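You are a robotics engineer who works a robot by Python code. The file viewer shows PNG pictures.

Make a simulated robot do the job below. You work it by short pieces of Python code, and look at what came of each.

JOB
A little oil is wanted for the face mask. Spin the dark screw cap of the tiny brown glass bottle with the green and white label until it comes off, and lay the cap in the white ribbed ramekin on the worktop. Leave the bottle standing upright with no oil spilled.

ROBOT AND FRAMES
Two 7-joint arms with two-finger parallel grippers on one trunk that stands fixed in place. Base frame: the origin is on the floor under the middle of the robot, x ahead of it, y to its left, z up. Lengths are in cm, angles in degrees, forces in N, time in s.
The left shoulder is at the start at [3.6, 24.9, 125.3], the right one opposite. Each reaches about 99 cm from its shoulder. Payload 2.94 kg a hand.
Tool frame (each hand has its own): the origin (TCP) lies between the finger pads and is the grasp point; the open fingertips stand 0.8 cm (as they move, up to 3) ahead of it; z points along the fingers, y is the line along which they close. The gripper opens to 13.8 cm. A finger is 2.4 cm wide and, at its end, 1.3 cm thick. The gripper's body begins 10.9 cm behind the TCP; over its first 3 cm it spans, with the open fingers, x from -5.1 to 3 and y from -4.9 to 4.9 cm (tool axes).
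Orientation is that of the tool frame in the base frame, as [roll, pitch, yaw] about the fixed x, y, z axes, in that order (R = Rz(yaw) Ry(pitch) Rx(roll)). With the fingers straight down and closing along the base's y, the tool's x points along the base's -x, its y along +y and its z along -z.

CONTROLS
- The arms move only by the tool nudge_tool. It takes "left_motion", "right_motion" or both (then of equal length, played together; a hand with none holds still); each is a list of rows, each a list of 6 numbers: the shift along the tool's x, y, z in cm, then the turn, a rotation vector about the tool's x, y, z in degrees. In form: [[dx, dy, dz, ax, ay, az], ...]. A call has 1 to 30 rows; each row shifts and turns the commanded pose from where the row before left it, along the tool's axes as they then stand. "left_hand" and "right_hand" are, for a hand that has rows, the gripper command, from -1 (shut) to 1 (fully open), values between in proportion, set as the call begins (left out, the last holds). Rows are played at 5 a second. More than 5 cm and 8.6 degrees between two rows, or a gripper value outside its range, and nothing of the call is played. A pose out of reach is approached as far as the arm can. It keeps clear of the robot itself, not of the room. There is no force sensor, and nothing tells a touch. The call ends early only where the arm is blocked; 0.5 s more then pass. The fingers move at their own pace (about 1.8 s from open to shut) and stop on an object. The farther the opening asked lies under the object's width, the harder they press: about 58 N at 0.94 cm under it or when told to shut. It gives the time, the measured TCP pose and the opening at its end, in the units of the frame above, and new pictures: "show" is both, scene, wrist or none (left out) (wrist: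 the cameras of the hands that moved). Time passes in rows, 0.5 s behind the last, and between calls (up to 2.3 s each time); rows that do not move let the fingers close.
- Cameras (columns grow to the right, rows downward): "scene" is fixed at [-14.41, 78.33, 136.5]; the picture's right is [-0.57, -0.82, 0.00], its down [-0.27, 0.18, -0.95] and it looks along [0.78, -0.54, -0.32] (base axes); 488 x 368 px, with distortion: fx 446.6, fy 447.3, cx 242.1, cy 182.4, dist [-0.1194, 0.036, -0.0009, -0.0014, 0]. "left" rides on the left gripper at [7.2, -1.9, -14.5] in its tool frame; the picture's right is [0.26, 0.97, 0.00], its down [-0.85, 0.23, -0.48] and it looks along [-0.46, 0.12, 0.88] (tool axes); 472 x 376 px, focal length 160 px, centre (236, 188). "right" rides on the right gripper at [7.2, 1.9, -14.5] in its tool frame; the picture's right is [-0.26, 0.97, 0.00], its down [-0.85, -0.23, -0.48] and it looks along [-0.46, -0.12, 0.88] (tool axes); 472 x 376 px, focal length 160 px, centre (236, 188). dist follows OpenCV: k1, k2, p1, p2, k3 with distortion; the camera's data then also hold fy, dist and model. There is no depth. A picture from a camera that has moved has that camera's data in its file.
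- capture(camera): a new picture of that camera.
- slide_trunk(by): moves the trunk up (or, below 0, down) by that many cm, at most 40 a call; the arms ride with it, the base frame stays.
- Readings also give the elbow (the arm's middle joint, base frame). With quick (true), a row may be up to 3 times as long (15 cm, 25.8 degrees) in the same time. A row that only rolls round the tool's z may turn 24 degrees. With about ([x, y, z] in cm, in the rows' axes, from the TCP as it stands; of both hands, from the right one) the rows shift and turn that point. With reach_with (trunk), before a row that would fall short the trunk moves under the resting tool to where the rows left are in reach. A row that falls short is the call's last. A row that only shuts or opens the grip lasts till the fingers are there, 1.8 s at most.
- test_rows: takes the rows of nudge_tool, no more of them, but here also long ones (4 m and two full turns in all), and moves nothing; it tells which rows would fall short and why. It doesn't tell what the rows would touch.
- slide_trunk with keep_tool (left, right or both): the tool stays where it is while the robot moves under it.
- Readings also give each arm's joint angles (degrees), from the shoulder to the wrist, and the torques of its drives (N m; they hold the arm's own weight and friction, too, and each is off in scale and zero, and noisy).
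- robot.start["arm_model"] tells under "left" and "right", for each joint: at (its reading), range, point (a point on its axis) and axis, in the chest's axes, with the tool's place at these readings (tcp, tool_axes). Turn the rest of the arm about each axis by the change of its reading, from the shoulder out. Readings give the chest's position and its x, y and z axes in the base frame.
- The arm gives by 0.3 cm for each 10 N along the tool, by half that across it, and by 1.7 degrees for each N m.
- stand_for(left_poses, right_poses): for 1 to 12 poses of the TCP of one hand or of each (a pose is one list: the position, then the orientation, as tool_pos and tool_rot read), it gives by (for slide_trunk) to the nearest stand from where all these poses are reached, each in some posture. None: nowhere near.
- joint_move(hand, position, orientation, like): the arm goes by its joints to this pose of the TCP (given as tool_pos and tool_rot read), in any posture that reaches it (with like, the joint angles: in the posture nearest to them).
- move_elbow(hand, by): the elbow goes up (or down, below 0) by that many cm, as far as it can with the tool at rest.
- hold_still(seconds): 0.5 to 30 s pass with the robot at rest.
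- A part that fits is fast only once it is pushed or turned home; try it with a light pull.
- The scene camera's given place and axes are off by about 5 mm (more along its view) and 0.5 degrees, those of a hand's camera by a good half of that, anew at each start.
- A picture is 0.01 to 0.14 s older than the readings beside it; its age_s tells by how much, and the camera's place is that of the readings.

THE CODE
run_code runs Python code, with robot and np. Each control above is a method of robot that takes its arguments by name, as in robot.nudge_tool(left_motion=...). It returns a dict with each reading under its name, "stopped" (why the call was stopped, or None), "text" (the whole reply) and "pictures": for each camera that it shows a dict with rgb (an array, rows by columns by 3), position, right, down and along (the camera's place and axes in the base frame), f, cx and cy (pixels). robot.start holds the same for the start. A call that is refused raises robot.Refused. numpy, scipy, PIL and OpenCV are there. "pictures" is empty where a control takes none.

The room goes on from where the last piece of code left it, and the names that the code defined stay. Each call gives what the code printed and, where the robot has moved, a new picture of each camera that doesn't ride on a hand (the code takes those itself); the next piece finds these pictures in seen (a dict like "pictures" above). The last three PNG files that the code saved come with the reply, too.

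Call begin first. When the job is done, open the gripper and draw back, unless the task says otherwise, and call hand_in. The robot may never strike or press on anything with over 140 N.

Request:
begin()

```text
The code runs in /workdir/runs/start0.
time_s: 0.0
left_tool_pos: [43.23, 55.99, 125.52]
left_tool_rot: [-179.9, 0.0, -180.0]
left_width: 13.8
left_joint angles: [-0.3, 123.4, 14.8, 97.8, 124.7, -95.0, 14.7]
left_joint torques: [9.24, 18.61, 10.68, -5.3, -1.13, -0.16, -0.13]
left_elbow: [7.52, 55.46, 146.48]
right_tool_pos: [43.23, 1.68, 125.66]
right_tool_rot: [179.9, 0.0, 180.0]
right_width: 13.8
right_joint angles: [110.6, 41.2, -67.7, 90.7, -66.4, 101.4, -102.9]
right_joint torques: [21.28, 7.51, 9.89, -4.24, 1.24, -0.01, -0.09]
right_elbow: [39.27, -31.92, 143.05]
trunk travel left (down, up): [-42.5, 30.9]
chest position: [1.57, 0.13, 125.44]
chest axes: [[0.999, 0.0004, -0.0449], [-0.0004, 1.0, -0.0003], [0.0449, 0.0004, 0.999]]
at 0 s; pictures: scene
```

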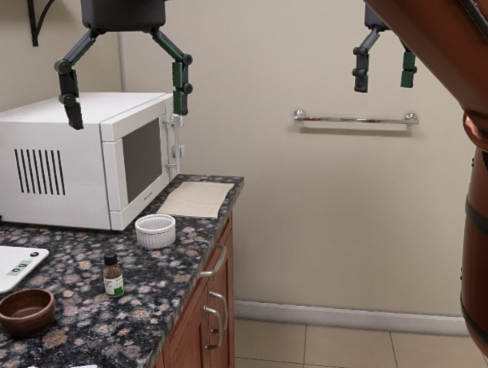

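```python
import json
from PIL import Image
print({k:(v if k not in('pictures',) else None) for k,v in robot.start.items()})
def save(p,name,scale=2):
    im=Image.fromarray(p['rgb']); im=im.resize((im.width*scale,im.height*scale),Image.LANCZOS); im.save(name)
for c in ['scene','left','right']:
    r=robot.capture(camera=c)
    p=r['pictures'][c]
    print(c,{k:v for k,v in p.items() if k!='rgb'})
    save(p,c+'.png')
```

```text
{'stopped': None, 'text': 'time_s: 0.0\nleft_tool_pos: [43.23, 55.99, 125.52]\nleft_tool_rot: [-179.9, 0.0, -180.0]\nleft_width: 13.8\nleft_joint angles: [-0.3, 123.4, 14.8, 97.8, 124.7, -95.0, 14.7]\nleft_joint torques: [9.24, 18.61, 10.68, -5.3, -1.13, -0.16, -0.13]\nleft_elbow: [7.52, 55.46, 146.48]\nright_tool_pos: [43.23, 1.68, 125.66]\nright_tool_rot: [179.9, 0.0, 180.0]\nright_width: 13.8\nright_joint angles: [110.6, 41.2, -67.7, 90.7, -66.4, 101.4, -102.9]\nright_joint torques: [21.28, 7.51, 9.89, -4.24, 1.24, -0.01, -0.09]\nright_elbow: [39.27, -31.92, 143.05]\ntrunk travel left (down, up): [-42.5, 30.9]\nchest position: [1.57, 0.13, 125.44]\nchest axes: [[0.999, 0.0004, -0.0449], [-0.0004, 1.0, -0.0003], [0.0449, 0.0004, 0.999]]', 'time_s': 0.0, 'left_tool_pos': [43.23, 55.99, 125.52], 'left_tool_rot': [-179.9, 0.0, -180.0], 'left_width': 13.8, 'left_joint angles': [-0.3, 123.4, 14.8, 97.8, 124.7, -95.0, 14.7], 'left_joint torques': [9.24, 18.61, 10.68, -5.3, -1.13, -0.16, -0.13], 'left_elbow': [7.52, 55.46, 146.48], 'right_tool_pos': [43.23, 1.68, 125.66], 'right_tool_rot': [179.9, 0.0, 180.0], 'right_width': 13.8, 'right_joint angles': [110.6, 41.2, -67.7, 90.7, -66.4, 101.4, -102.9], 'right_joint torques': [21.28, 7.51, 9.89, -4.24, 1.24, -0.01, -0.09], 'right_elbow': [39.27, -31.92, 143.05], 'trunk travel left (down, up)': [-42.5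, 30.9], 'chest position': [1.57, 0.13, 125.44], 'chest axes': [[0.999, 0.0004, -0.0449], [-0.0004, 1.0, -0.0003], [0.0449, 0.0004, 0.999]], 'pictures': None, 'arm_model': {'left': {'at': [-0.3, 123.4, 14.78, 97.78, 124.7, -95.05, 14.66], 'range': [[-66.0, 170.0], [-23.0, 147.0], [-147.0, 147.0], [2.0, 144.0], [-164.0, 164.0], [-115.0, 115.0], [-172.0, 172.0]], 'point': [[1.97, 17.45, 0.01], [1.95, 24.84, 0.02], [1.97, 34.22, 6.2], [5.07, 55.65, 21.3], [16.1, 55.44, 24.58], [40.28, 55.89, 27.75], [40.53, 55.89, 22.26]], 'axis': [[0.0001, -0.9552, -0.2959], [1.0, 0.0016, -0.0048], [-0.0013, -0.8346, -0.5508], [0.2504, 0.533, -0.8082], [-0.9591, 0.2506, -0.1319], [-0.2513, -0.9678, -0.0118], [-0.0457, -0.0003, 0.999]], 'slides': [False, False, False, False, False, False, False], 'tcp': [41.45, 55.9, 2.08], 'tool_axes': [[-0.999, -0.0015, -0.0457], [-0.0016, 1.0, 0.0002], [0.0457, 0.0003, -0.999]]}, 'right': {'at': [110.56, 41.23, -67.74, 90.74, -66.44, 101.41, -102.85], 'range': [[-66.0, 170.0], [-23.0, 147.0], [-147.0, 147.0], [2.0, 144.0], [-164.0, 164.0], [-115.0, 115.0], [-172.0, 172.0]], 'point': [[1.97, -17.54, 0.0], [4.01, -24.06, 2.82], [13.61, -27.37, 7.62], [36.72, -32.07, 19.49], [41.75, -22.41, 23.18], [40.27, 1.5, 27.84], [40.52, 1.51, 22.34]], 'axis': [[-0.0001, -0.9554, 0.2952], [0.3514, -0.2764, -0.8945], [0.855, -0.2946, 0.4269], [-0.4697, -0.0907, 0.8782], [0.2088, 0.9551, 0.2104], [-0.974, 0.2224, -0.0428], [0.0447, 0.0032, -0.999]], 'slides': [False, False, False, False, False, False, False], 'tcp': [41.42, 1.58, 2.16], 'tool_axes': [[-0.999, -0.0001, -0.0447], [-0.0003, 1.0, 0.0032], [0.0447, 0.0032, -0.999]]}}}
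scene {'position': array([-14.41,  78.33, 136.5 ]), 'right': array([-0.5718, -0.8204,  0.    ]), 'down': array([-0.2652,  0.1848, -0.9463]), 'along': array([ 0.7764, -0.5411, -0.3232]), 'f': 446.6, 'cx': 242.1, 'cy': 182.4, 'fy': 447.3, 'dist': array([-0.1194,  0.036 , -0.0009, -0.0014,  0.    ]), 'model': 'radial', 'age_s': 0.014}
left {'position': array([ 35.89,  54.05, 139.96]), 'right': array([-0.2636,  0.9647, -0.0013]), 'down': array([0.8478, 0.2323, 0.4767]), 'along': array([ 0.4602,  0.1245, -0.879 ]), 'f': 160.5, 'cx': 236.0, 'cy': 188.0, 'age_s': 0.048}
right {'position': array([ 36.02,   3.56, 140.12]), 'right': array([0.2604, 0.9655, 0.003 ]), 'down': array([ 0.8491, -0.2305,  0.4753]), 'along': array([ 0.4596, -0.1212, -0.8798]), 'f': 160.5, 'cx': 236.0, 'cy': 188.0, 'age_s': 0.019}
at 0 s; pictures: scene.png, left.png, right.png
```

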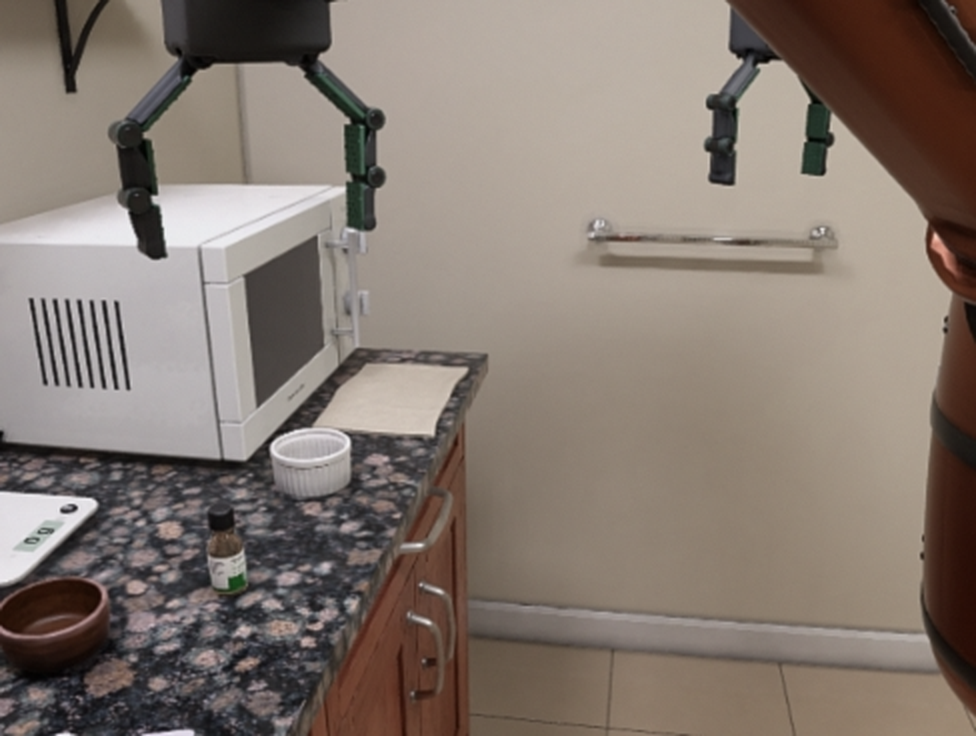

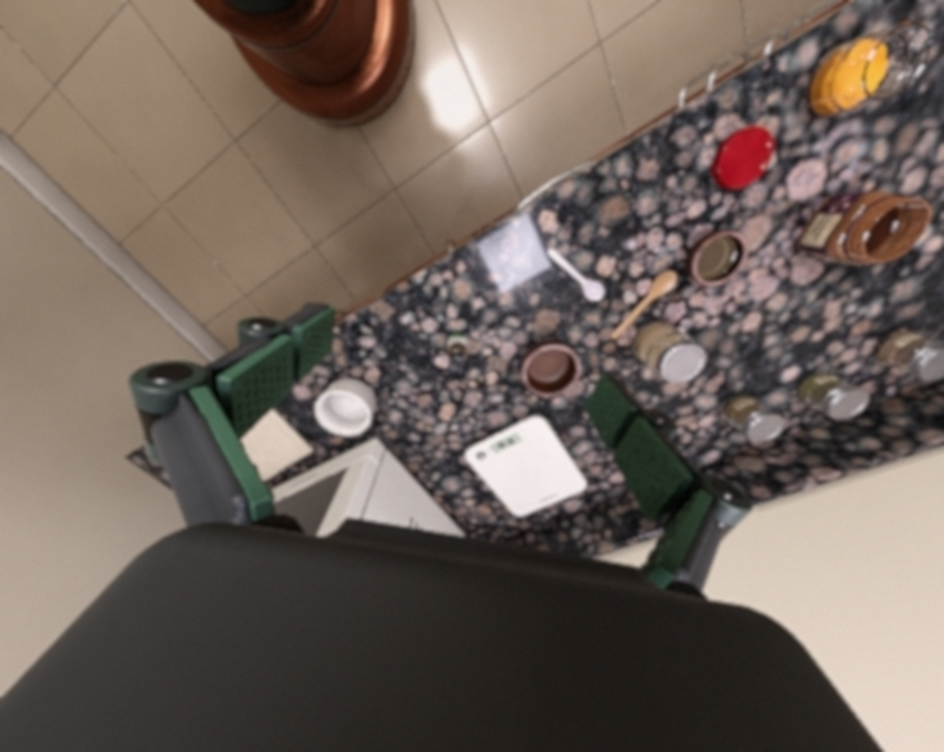

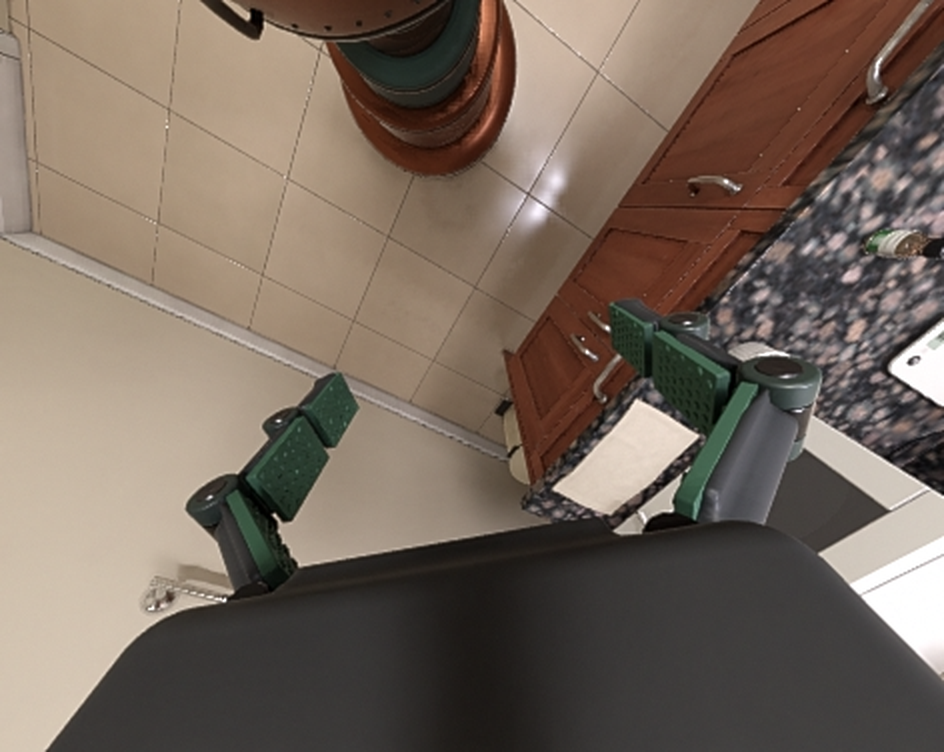

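```python
import cv2
from scipy.spatial.transform import Rotation as Rot
P={c:robot.capture(camera=c)['pictures'][c] for c in ['scene','left','right']}
def ray(p,u,v):
    if 'dist' in p and p.get('dist') is not None:
        K=np.array([[p['f'],0,p['cx']],[0,p.get('fy',p['f']),p['cy']],[0,0,1]])
        x,y=cv2.undistortPoints(np.array([[[u,v]]],float),K,np.array(p['dist'],float))[0,0]
    else:
        x=(u-p['cx'])/p['f']; y=(v-p['cy'])/p['f']
    d=x*np.array(p['right'])+y*np.array(p['down'])+np.array(p['along'])
    return np.array(p['position'],float),d/np.linalg.norm(d)
def proj(p,X):
    X=np.atleast_2d(np.array(X,float))-p['position']
    c=np.stack([X@p['right'],X@p['down'],X@p['along']],1)
    K=np.array([[p['f'],0,p['cx']],[0,p.get('fy',p['f']),p['cy']],[0,0,1]])
    d=np.array(p['dist'],float) if p.get('dist') is not None else np.zeros(5)
    return cv2.projectPoints(c,np.zeros(3),np.zeros(3),K,d)[0][:,0]
def tri(*obs):
    A=np.zeros((3,3));b=np.zeros(3);rs=[]
    for p,u,v in obs:
        o,d=ray(p,u,v);M=np.eye(3)-np.outer(d,d);A+=M;b+=M@o;rs.append((o,M))
    X=np.linalg.solve(A,b)
    return X.round(2),[round(float(np.linalg.norm(M@(X-o))),2) for o,M in rs]
def onz(p,u,v,z):
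    o,d=ray(p,u,v);return (o+d*(z-o[2])/d[2]).round(2)
def crop(p,u0,v0,u1,v1,name,s=6):
    im=Image.fromarray(p['rgb']).crop((u0,v0,u1,v1));im=im.resize((im.width*s,im.height*s),Image.BICUBIC);im.save(name)
crop(P['scene'],70,200,200,320,'a.png',7)
crop(P['left'],140,120,310,240,'b.png',6)
crop(P['right'],400,90,472,150,'c.png',10)
print(tri((P['scene'],110.5,254),(P['left'],228,172),(P['right'],471,123)))
print(tri((P['scene'],114.5,293),(P['right'],437,121)))
print(tri((P['scene'],155,222),(P['left'],172,204)))
```

```text
(array([54.44, 57.  , 99.25]), [1.23, 1.47, 0.71])
(array([55.8 , 57.64, 91.28]), [0.21, 0.21])
(array([70.1 , 42.16, 96.54]), [0.56, 0.56])
at 0 s; pictures: a.png, b.png, c.png
```

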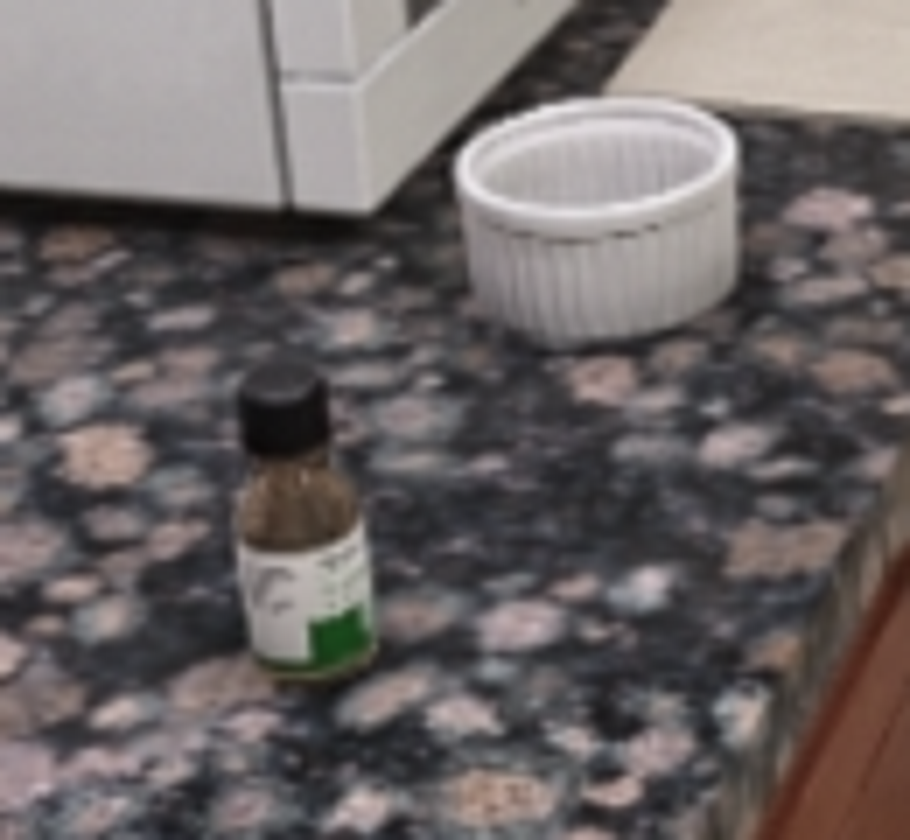

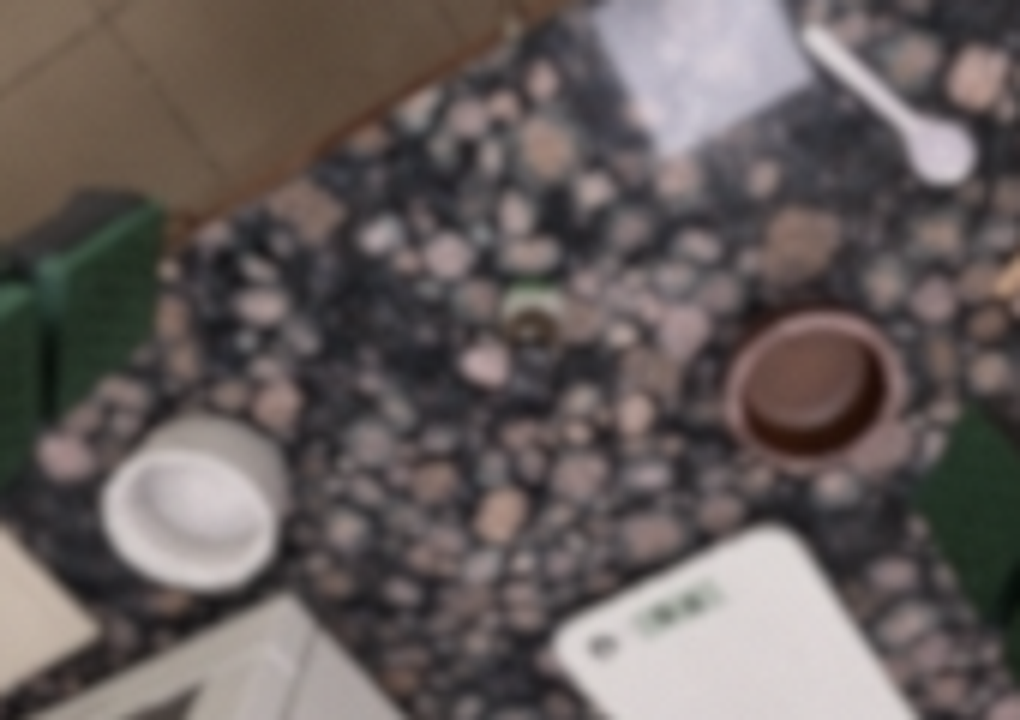

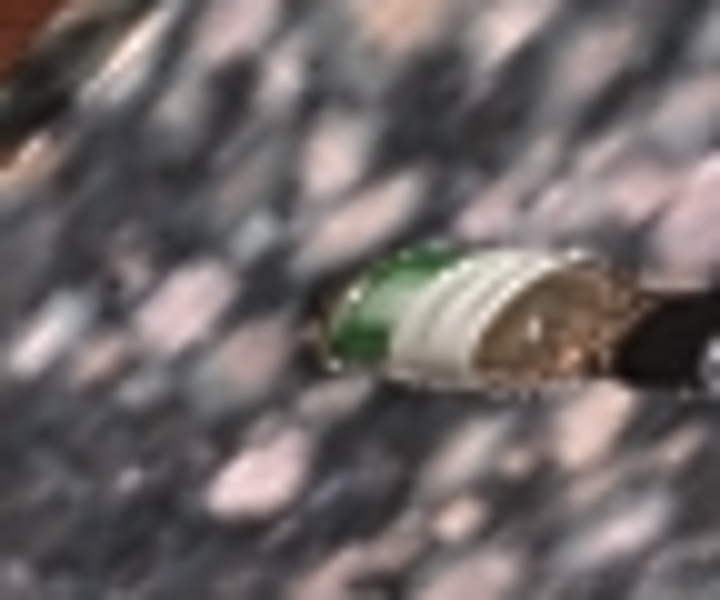

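```python
def ortho(p,z,x0,x1,y0,y1,res=0.1):
    # image: up=+x, left=+y
    xs=np.arange(x1,x0,-res);ys=np.arange(y1,y0,-res)
    Y,X=np.meshgrid(ys,xs)
    pts=np.stack([X.ravel(),Y.ravel(),np.full(X.size,z)],1)
    c=(pts-p['position'])@np.stack([p['right'],p['down'],p['along']],1)
    x=c[:,0]/c[:,2];y=c[:,1]/c[:,2]
    if p.get('dist') is not None:
        k1,k2,p1,p2,k3=p['dist'];r2=x*x+y*y;rad=1+k1*r2+k2*r2**2+k3*r2**3
        x,y=x*rad+2*p1*x*y+p2*(r2+2*x*x),y*rad+p1*(r2+2*y*y)+2*p2*x*y
    u=x*p['f']+p['cx'];v=y*p.get('fy',p['f'])+p['cy']
    u[c[:,2]<1]=-10
    return cv2.remap(p['rgb'],u.reshape(X.shape).astype('f4'),v.reshape(X.shape).astype('f4'),cv2.INTER_CUBIC)
def grid(im,x0,x1,y0,y1,res,step=10):
    im=im.copy()
    for x in range(int(np.ceil(x0/step))*step,int(x1)+1,step):
        r=int((x1-x)/res);cv2.line(im,(0,r),(im.shape[1],r),(0,255,255),1);cv2.putText(im,'x%d'%x,(2,r-2),0,0.45,(255,255,0),1)
    for y in range(int(np.ceil(y0/step))*step,int(y1)+1,step):
        c=int((y1-y)/res);cv2.line(im,(c,0),(c,im.shape[0]),(0,255,255),1);cv2.putText(im,'y%d'%y,(c+2,12),0,0.45,(255,255,0),1)
    return im
for c,n in [('left','a.png'),('scene','b.png'),('right','c.png')]:
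    Image.fromarray(grid(ortho(P[c],91,10,110,10,110,0.11),10,110,10,110,0.11)).save(n)
```

```text
at 0 s; pictures: a.png, b.png, c.png
```

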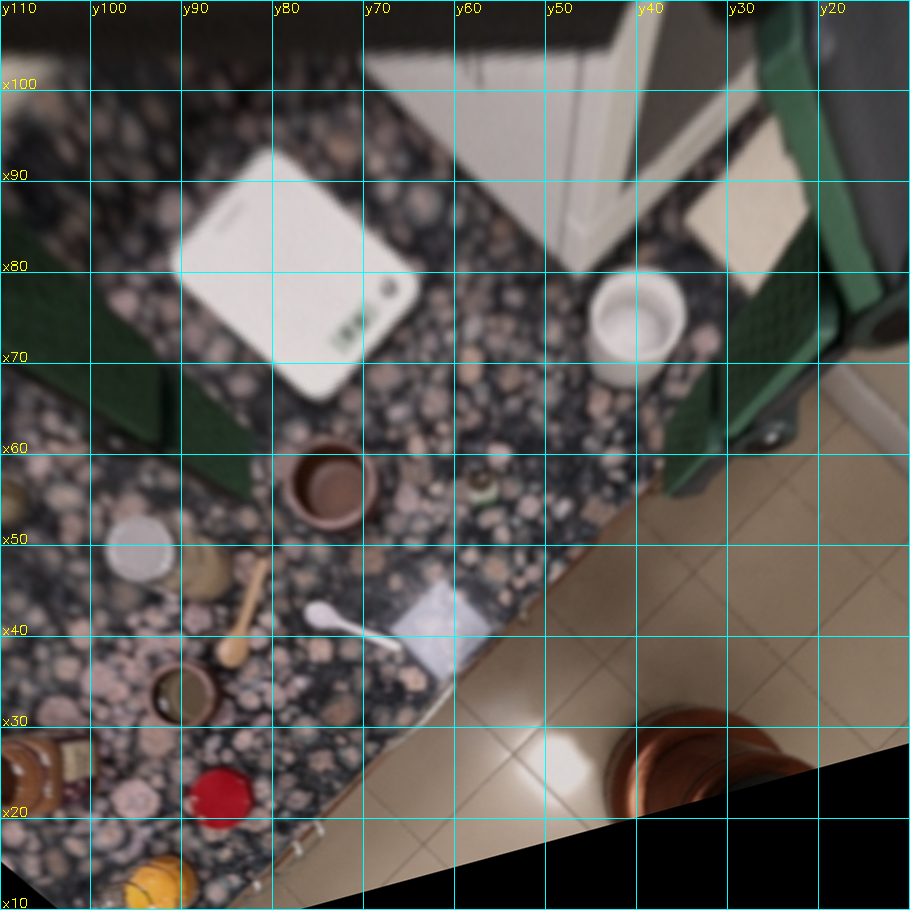

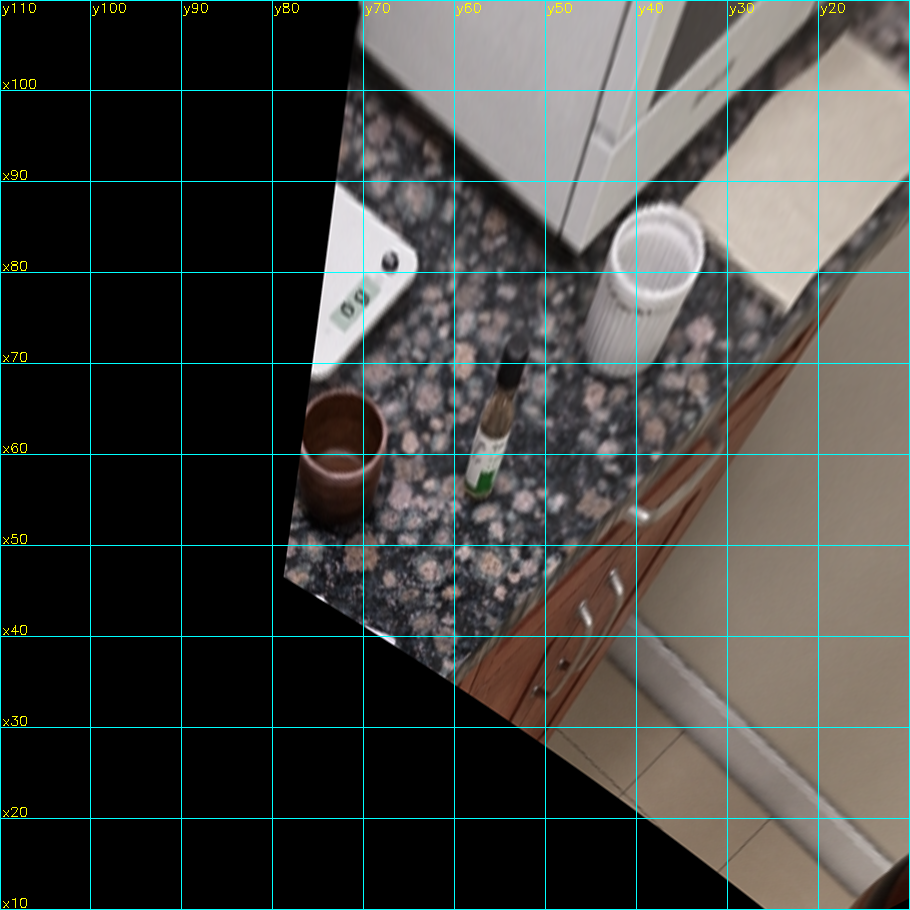

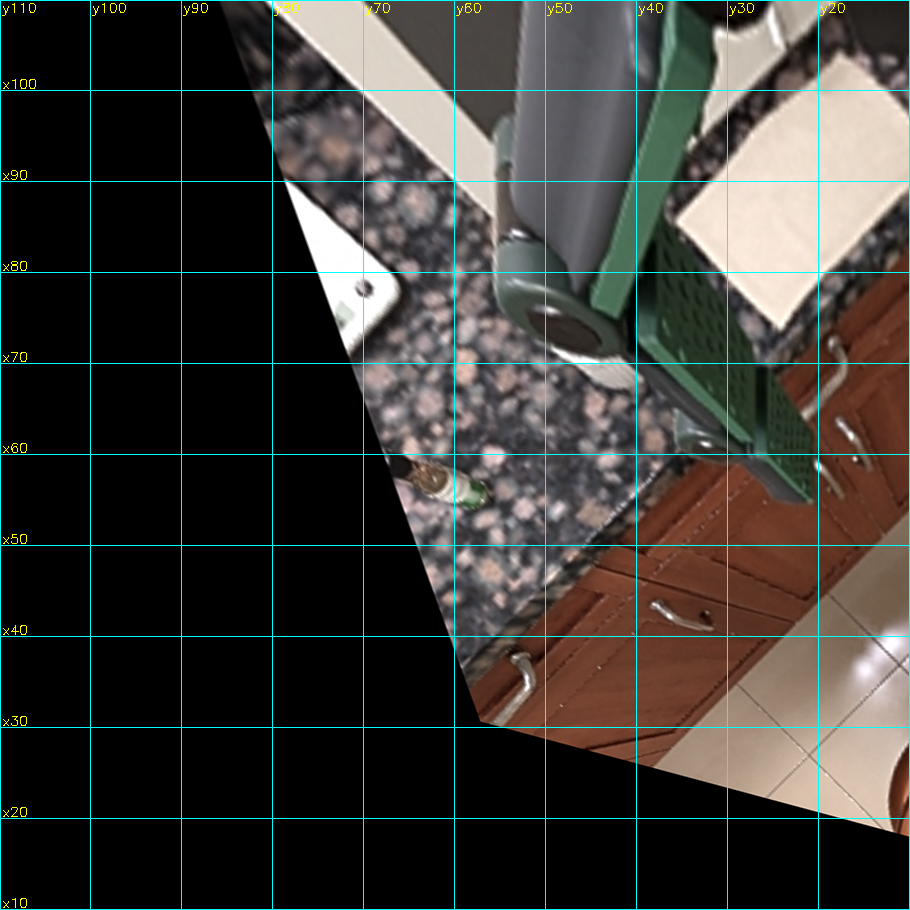

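```python
def Rm(rpy): return Rot.from_euler('xyz',rpy,degrees=True).as_matrix()
def rpy(R): return Rot.from_matrix(R).as_euler('xyz',degrees=True)
def side(yaw,tilt,up=True):
    a,t=np.radians([yaw,tilt])
    z=np.array([np.cos(a)*np.cos(t),np.sin(a)*np.cos(t),-np.sin(t)])
    x=np.array([np.cos(a)*np.sin(t),np.sin(a)*np.sin(t),np.cos(t)])
    if not up: x=-x
    return np.stack([x,np.cross(z,x),z],1)
def top(az):
    # fingers down; tool x (camera side) points to azimuth az
    a=np.radians(az);x=np.array([np.cos(a),np.sin(a),0]);z=np.array([0,0,-1.])
    return np.stack([x,np.cross(z,x),z],1)
def pose(p,R): return [float(v) for v in list(p)+list(rpy(R))]
B=np.array([56.4,57.3,91.3])
for yaw in (45,57):
  for tilt in (0,10,20,30):
    R=side(yaw,tilt);p=B+[0,0,2.8]-1.5*R[:,2]
    r=robot.stand_for(right_poses=[pose(p,R)])
    r2=robot.stand_for(right_poses=[pose(p,R)],left_poses=[pose(B+[0,0,9.5],top(a)) for a in (0,90,180)]+[pose([71.5,41.5,97],top(180))])
    print(yaw,tilt,r['text'],'|',r2['text'])
```

```text
code4:19: UserWarning: Gimbal lock detected. Setting third angle to zero since it is not possible to uniquely determine all angles.
  r=robot.stand_for(right_poses=[pose(p,R)])
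code4:20: UserWarning: Gimbal lock detected. Setting third angle to zero since it is not possible to uniquely determine all angles.
  r2=robot.stand_for(right_poses=[pose(p,R)],left_poses=[pose(B+[0,0,9.5],top(a)) for a in (0,90,180)]+[pose([71.5,41.5,97],top(180))])
45 0 by: -30.0 | by: -30.0
45 10 by: -30.0 | by: -30.0
45 20 by: -30.0 | by: -30.0
45 30 by: None | by: None
57 0 by: -30.0 | by: -30.0
57 10 by: -30.0 | by: -30.0
57 20 by: -30.0 | by: -30.0
57 30 by: -20.0 | by: -20.0
at 0 s; pictures: scene
```

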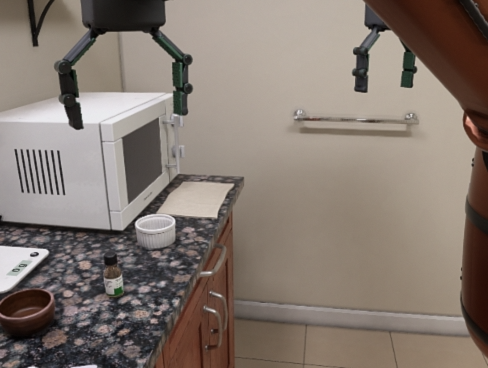

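```python
r=robot.slide_trunk(by=-20,keep_tool='both')
print(r['text']);S=r
```

```text
time_s: 3.8
left_tool_pos: [43.18, 55.89, 125.63]
left_tool_rot: [-179.8, 0.1, -180.0]
left_width: 13.8
left_joint angles: [14.5, 140.8, 12.8, 71.1, 137.7, -115.3, 1.5]
left_joint torques: [6.92, 16.75, 7.38, -5.07, -1.09, -0.08, -0.04]
left_elbow: [12.82, 48.12, 134.39]
right_tool_pos: [43.15, 1.71, 125.74]
right_tool_rot: [179.9, 0.0, 180.0]
right_width: 13.8
right_joint angles: [141.8, 43.2, -73.0, 71.5, -50.1, 115.3, -108.8]
right_joint torques: [17.17, 7.29, 7.35, -5.32, 0.97, -0.12, -0.1]
right_elbow: [37.43, -28.52, 134.84]
trunk travel left (down, up): [-22.5, 50.9]
chest position: [6.85, -0.02, 105.42]
chest axes: [[0.9818, 0.0, -0.1898], [0.0, 1.0, -0.0004], [0.1898, 0.0004, 0.9818]]
at 4 s; pictures: scene
```

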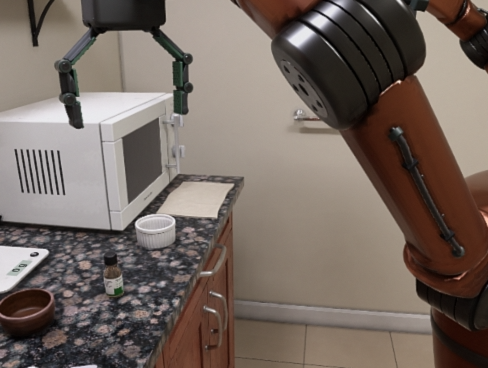

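```python
from scipy.optimize import least_squares
AM=robot.start['arm_model']
def fk(h,q,cp,ca):
    m=AM[h];R=np.eye(3);t=np.zeros(3);pts=[]
    for i in range(7):
        a=np.array(m['axis'][i]);a=a/np.linalg.norm(a);p=np.array(m['point'][i])
        pts.append(R@p+t)
        Ri=Rot.from_rotvec(a*np.radians(q[i]-m['at'][i])).as_matrix()
        t=R@(p-Ri@p)+t;R=R@Ri
    pts.append(R@np.array(m['tcp'])+t)
    C=np.array(ca).T
    return np.array(pts)@C.T+cp, C@R@np.array(m['tool_axes']).T
for h in ('left','right'):
    pts,R=fk(h,S[h+'_joint angles'],S['chest position'],S['chest axes']);print(pts.round(1),rpy(R).round(1))
def ik(h,p,R,q0,cp,ca,w=0.003):
    rg=np.array(AM[h]['range']);q0=np.clip(q0,rg[:,0]+1,rg[:,1]-1)
    def f(q):
        pts,Rq=fk(h,q,cp,ca)
        return np.r_[pts[-1]-p,Rot.from_matrix(Rq@R.T).as_rotvec()*30,w*(q-q0)]
    s=least_squares(f,q0,bounds=(rg[:,0],rg[:,1]))
    return s.x,np.linalg.norm(s.fun[:6])
def chest(d):
    th=np.radians(2.57+(10.94-2.57)*d/20)
    return np.array([1.57+5.28*d/20,0,125.44-d]),np.array([[np.cos(th),0,-np.sin(th)],[0,1,0],[np.sin(th),0,np.cos(th)]])
for d in (20,25,30,35):
  for yaw,tilt in ((57,15),(60,20),(57,25),(50,20)):
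    R=side(yaw,tilt);p=B+[0,0,3.0]-1.5*R[:,2]
    q,e=ik('right',p,R,np.array(S['right_joint angles']),*chest(d))
    print(d,yaw,tilt,q.round(0),round(e,2),fk('right',q,*chest(d))[0][3].round(0))
```

```text
[[  8.8  17.4 105. ]
 [  9.3  24.8 105. ]
 [  9.4  32.  113.7]
 [ 12.6  47.9 134.5]
 [ 21.7  49.8 141.3]
 [ 43.   55.8 151.4]
 [ 43.1  55.8 145.9]
 [ 43.1  55.8 125.7]] [-180.     0.2 -180. ]
[[  8.8 -17.6 105.1]
 [ 10.8 -23.8 108.5]
 [ 18.6 -26.2 116.1]
 [ 37.2 -28.6 134.8]
 [ 42.4 -20.7 141.4]
 [ 43.1   1.5 151.5]
 [ 43.1   1.5 146. ]
 [ 43.    1.5 125.8]] [ 179.9   -0.  -179.9]
20 57 15 [111. -14. -93.  57.  10. -33. -78.] 0.0 [ 40.   0. 106.]
20 60 20 [  98.  -19.  -46.   46. -149.   37.   28.] 0.01 [ 39.   1. 101.]
20 57 25 [ 113.  -17.  -64.   39. -130.   35.   40.] 0.01 [ 38.   2. 108.]
20 50 20 [ 106.  -21.  -53.   45. -158.   44.   52.] 0.01 [ 37.   3. 104.]
25 57 15 [123. -10. -96.  63.  18. -34. -74.] 0.0 [ 41.   0. 107.]
25 60 20 [ 107.  -16.  -48.   49. -144.   41.   33.] 0.01 [41.  1. 99.]
25 57 25 [ 122.  -14.  -66.   42. -123.   38.   41.] 0.01 [ 40.   2. 107.]
25 50 20 [ 115.  -18.  -54.   47. -151.   48.   53.] 0.01 [ 39.   3. 103.]
30 57 15 [ 107.  -17.  -41.   56. -157.   47.   38.] 0.01 [42.  1. 93.]
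30 60 20 [ 117.  -13.  -51.   49. -137.   42.   36.] 0.01 [42.  1. 99.]
30 57 25 [ 132.  -11.  -72.   42. -111.   37.   42.] 0.01 [ 40.   2. 106.]
30 50 20 [ 124.  -15.  -56.   47. -143.   49.   54.] 0.01 [ 40.   3. 102.]
35 57 15 [ 118.  -14.  -43.   55. -150.   49.   41.] 0.01 [43.  1. 93.]
35 60 20 [ 128.   -9.  -56.   48. -127.   42.   39.] 0.01 [43.  1. 99.]
35 57 25 [144.  -8. -82.  40. -93.  35.  40.] 0.01 [ 39.   2. 106.]
35 50 20 [ 135.  -12.  -61.   45. -131.   48.   55.] 0.01 [ 40.   3. 102.]
at 4 s; pictures: none, as the robot has not moved
```

```python
def cur(h): return np.array(S[h+'_tool_pos'],float),Rm(S[h+'_tool_rot'])
def mkrows(p0,R0,p1,R1,ds=2.5,da=6.0,n=None):
    rv=Rot.from_matrix(R0.T@R1).as_rotvec()
    if n is None: n=max(1,int(np.ceil(max(np.linalg.norm(p1-p0)/ds,np.degrees(np.linalg.norm(rv))/da))))
    rows=[];R=R0.copy();dR=Rot.from_rotvec(rv/n).as_matrix()
    for i in range(n):
        rows.append([float(v) for v in list(R.T@((p1-p0)/n))+list(np.degrees(rv/n))]);R=R@dR
    return rows
def brief(r,hs=('left','right')):
    print('t',r['time_s'],'stopped',r['stopped'],'chest',r['chest position'])
    for h in hs: print(h,r[h+'_tool_pos'],r[h+'_tool_rot'],'w',r[h+'_width'],'q',r[h+'_joint angles'],'tq',r[h+'_joint torques'],'elb',r[h+'_elbow'])
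def play(h,rows,grip=None,**kw):
    global S
    for i in range(0,len(rows),30):
        a={h+'_motion':rows[i:i+30]}
        if grip is not None:a[h+'_hand']=grip
        r=robot.nudge_tool(**a,**kw);S=r
        if r['stopped']: print('STOPPED',r['text']);break
    return r
def goto(h,p,R=None,grip=None,ds=2.5,da=6.0,**kw):
    p0,R0=cur(h)
    if R is None:R=R0
    r=play(h,mkrows(p0,R0,np.array(p,float),R,ds,da),grip,**kw);brief(r,(h,));return r
def cap(c):
    return robot.capture(camera=c)['pictures'][c]
p0,R0=cur('right')
RG=side(57,20)
W1=np.array([45,12,118.]);W2=np.array([45,36,106.])
rows=mkrows(p0,R0,W1,top(100),n=8)+mkrows(W1,top(100),W2,RG,n=12)+mkrows(W2,RG,B+[0,0,3]-1.5*RG[:,2],RG,n=5)
print(robot.test_rows(right_motion=rows)['text'])
```

```text
every row is in reach
at 4 s; pictures: scene
```

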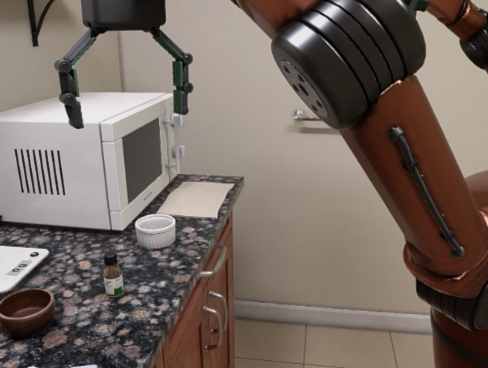

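```python
goto('right',W1,top(100))
goto('right',W2,RG)
R1=cap('right');save(R1,'right.png')
```

```text
t 7.1 stopped None chest [6.88, -0.02, 105.4]
right [45.02, 12.0, 118.04] [-180.0, 0.1, 100.0] w 13.8 q [150.9, 32.7, -97.4, 69.7, -37.7, 96.8, -35.0] tq [18.25, 11.22, 6.92, -7.3, 1.11, -0.1, -0.18] elb [34.88, -20.84, 137.35]
t 11.3 stopped None chest [6.85, 0.1, 105.38]
right [44.82, 36.03, 106.11] [-179.4, -69.9, 56.5] w 13.8 q [135.4, 20.8, -80.0, 105.8, -135.1, 49.9, 93.3] tq [16.99, 11.65, 9.94, -6.15, -0.83, 0.2, -0.14] elb [41.54, -15.19, 128.35]
at 11 s; pictures: scene, right.png
```

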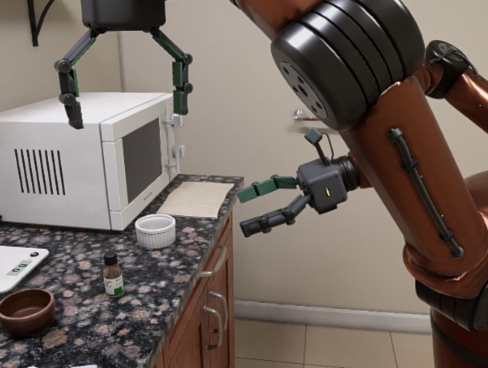

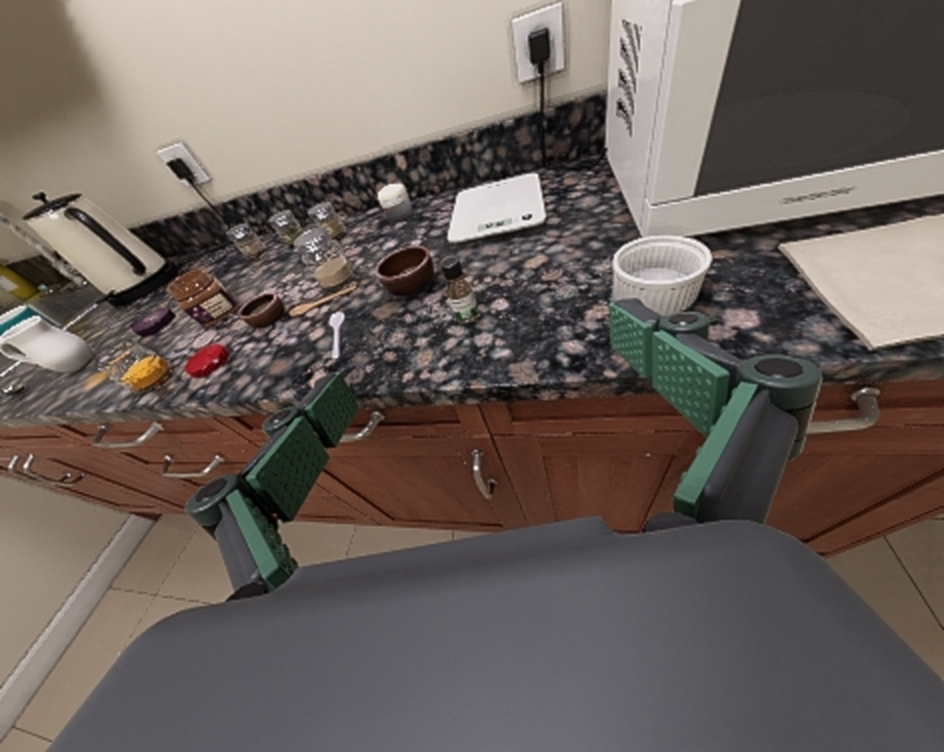

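```python
def g(w): return float(np.clip(w/13.8*2-1,-1,1))
goto('right',B+[0,0,4]-12*RG[:,2],RG,grip=g(3.4))
S=robot.nudge_tool(left_motion=[[0]*6],left_hand=g(2.3));brief(S)
R2=cap('right');save(R2,'right.png')
L2=cap('left');save(L2,'left.png')
S2=cap('scene');save(S2,'scene.png')
```

```text
t 13.7 stopped None chest [6.9, 0.11, 105.55]
right [50.24, 47.8, 99.32] [-179.6, -70.4, 56.7] w 3.34 q [130.2, 2.1, -84.7, 78.3, -139.9, 40.4, 88.6] tq [18.13, 15.2, 9.99, -4.78, -0.89, 0.03, -0.12] elb [40.72, -4.92, 120.78]
t 16.3 stopped None chest [6.9, 0.11, 105.55]
left [43.16, 56.05, 125.6] [-179.8, -0.1, -179.8] w 2.33 q [14.4, 140.6, 12.8, 71.3, 137.8, -115.3, 1.7] tq [7.87, 17.55, 7.21, -5.25, -1.0, -0.23, -0.08] elb [12.55, 48.17, 134.46]
right [50.25, 47.8, 99.34] [-179.6, -70.4, 56.7] w 3.34 q [130.2, 2.1, -84.7, 78.3, -139.8, 40.4, 88.6] tq [18.8, 15.11, 9.91, -4.83, -0.73, -0.04, -0.09] elb [40.72, -4.92, 120.78]
at 16 s; pictures: scene, right.png, left.png, scene.png
```

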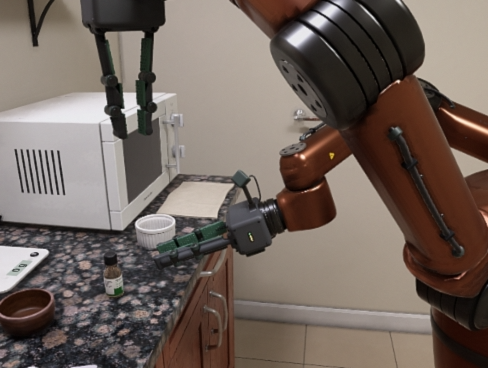

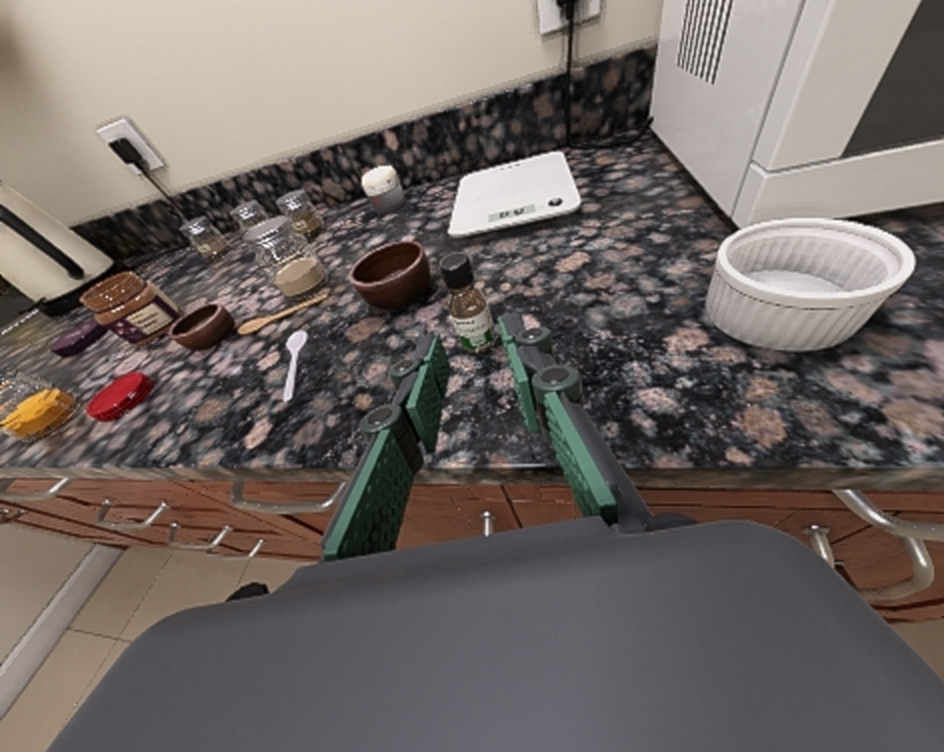

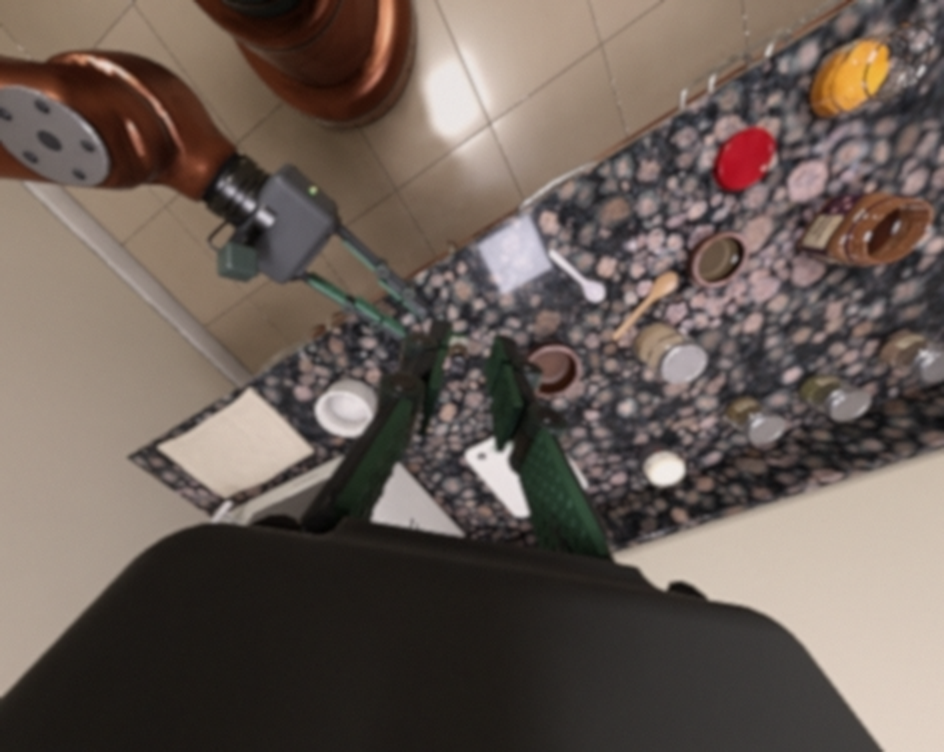

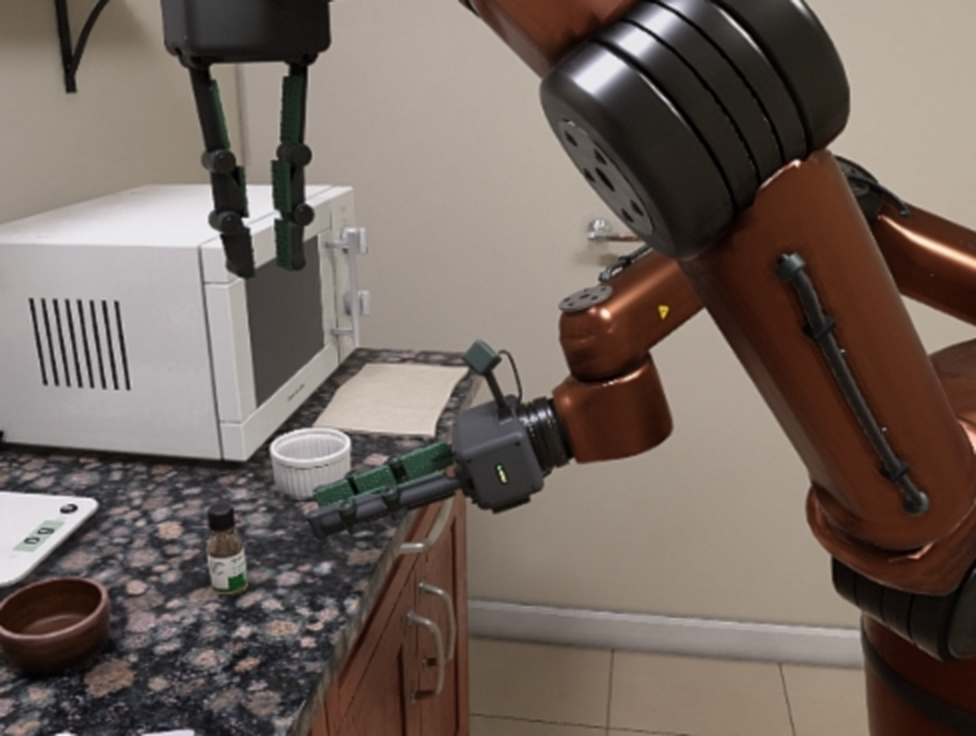

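```python
def view(p,box,name,s=8,pts=(),lines=()):
    u0,v0,u1,v1=box
    im=cv2.resize(p['rgb'][v0:v1,u0:u1],None,fx=s,fy=s,interpolation=cv2.INTER_CUBIC)
    im=(255*(im/255.)**0.75).astype('u1')
    T=lambda uv:((uv-[u0,v0]+0.5)*s).astype(int)
    for X in pts:
        for uv in T(proj(p,X)): cv2.circle(im,tuple(map(int,uv)),3,(255,0,0),-1)
    for X in lines:
        cv2.polylines(im,[T(proj(p,X)).astype(np.int32)],False,(0,255,255),1)
    for u in range((u0+9)//10*10,u1,10): cv2.putText(im,str(u),(int((u-u0+.5)*s),12),0,0.4,(255,255,0),1);cv2.line(im,(int((u-u0+.5)*s),0),(int((u-u0+.5)*s),20),(255,255,0),1)
    for v in range((v0+9)//10*10,v1,10): cv2.putText(im,str(v),(0,int((v-v0+.5)*s)),0,0.4,(255,255,0),1);cv2.line(im,(0,int((v-v0+.5)*s)),(20,int((v-v0+.5)*s)),(255,255,0),1)
    Image.fromarray(im).save(name)
def circ(c,r,z):
    a=np.linspace(0,2*np.pi,40);return np.stack([c[0]+r*np.cos(a),c[1]+r*np.sin(a),np.full(40,z)],1)
def fing(h,w=None,zs=(0,1,2,3)):
    p,R=cur(h);w=S[h+'_width'] if w is None else w
    return [np.array([p+R@[x,s*w/2,z] for z in zs]) for s in(-1,1) for x in (-1.2,1.2)]
view(R2,(190,110,290,220),'a.png',8,pts=fing('right'))
view(S2,(90,230,200,305),'b.png',9,pts=fing('right'))
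view(S2,(90,70,170,150),'c.png',9,pts=fing('left'))
```

```text
at 16 s; pictures: a.png, b.png, c.png
```

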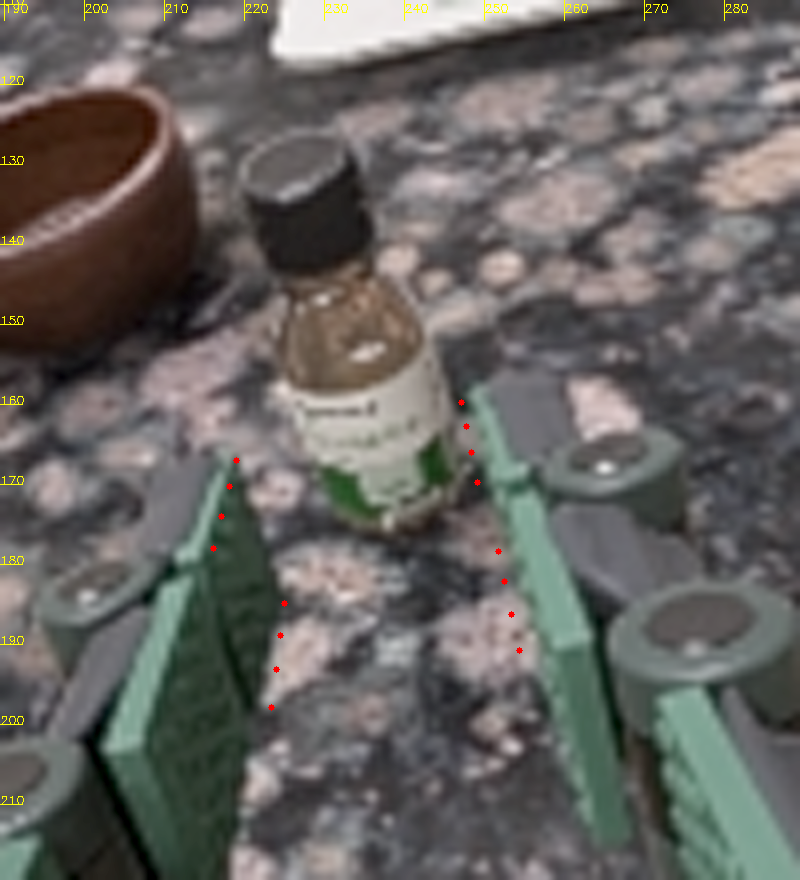

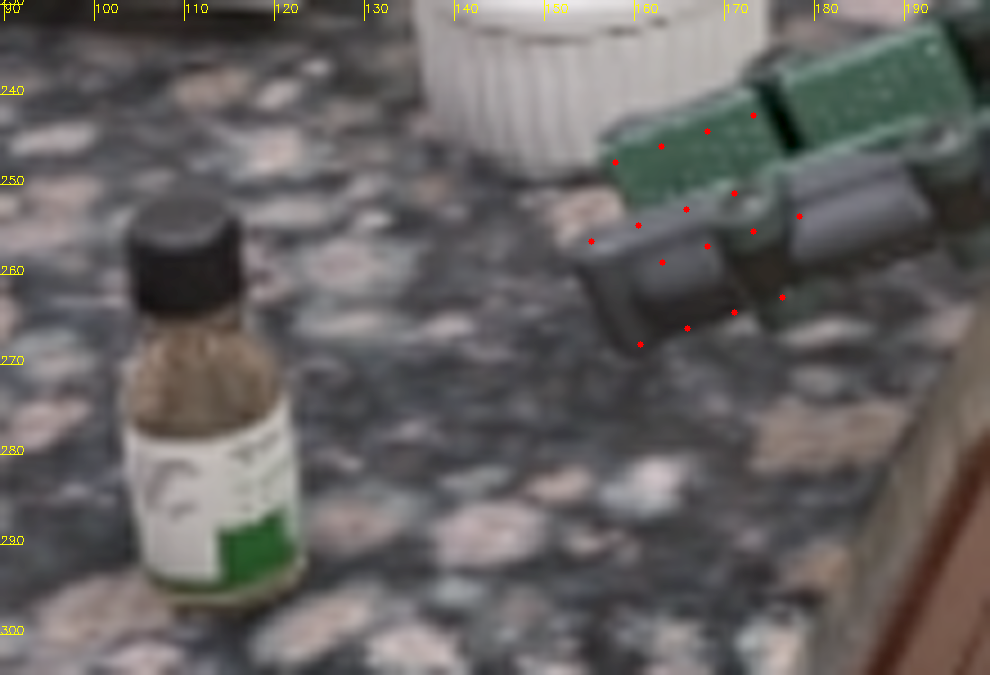

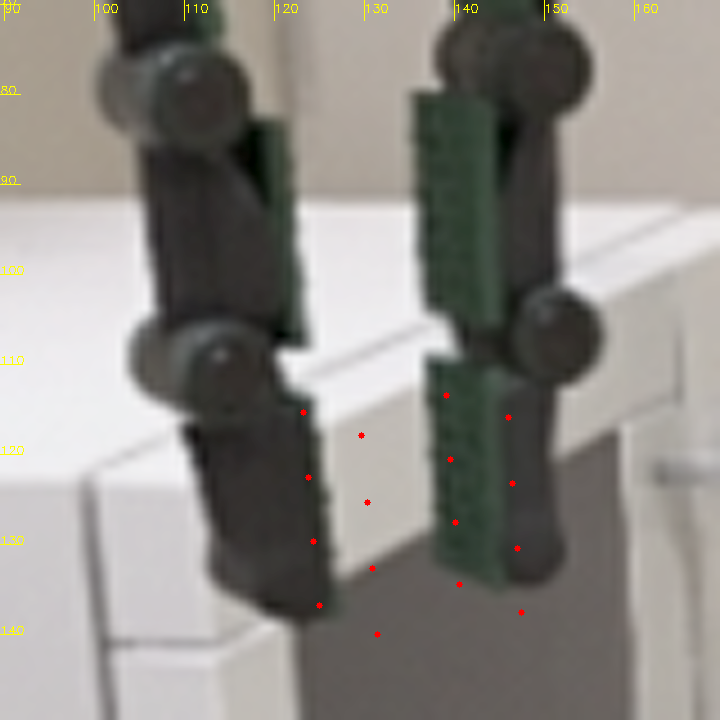

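```python
print(tri((R2,226.3,130.0),(S2,110,254.5)))
print(tri((R2,226.3,130.0),(R1,225,132)))
def bottle(c,z0,H=8.3,rb=1.65,rc=1.18,hc=2.0):
    return [circ(c,rb,z0+0.2),circ(c,rb,z0+4),circ(c,rc,z0+H),circ(c,rc,z0+H-hc)]
X,_=tri((R2,226.3,130.0),(S2,110,254.5))
Ls=bottle(X,X[2]-8.3)
view(R2,(200,115,270,185),'a.png',10,lines=Ls)
view(S2,(85,245,145,305),'b.png',10,lines=Ls)
view(R1,(205,120,255,170),'c.png',12,lines=Ls)
```

```text
(array([56.11, 57.67, 99.29]), [0.05, 0.05])
(array([ 50.36,  45.99, 105.83]), [0.16, 0.16])
at 16 s; pictures: a.png, b.png, c.png
```

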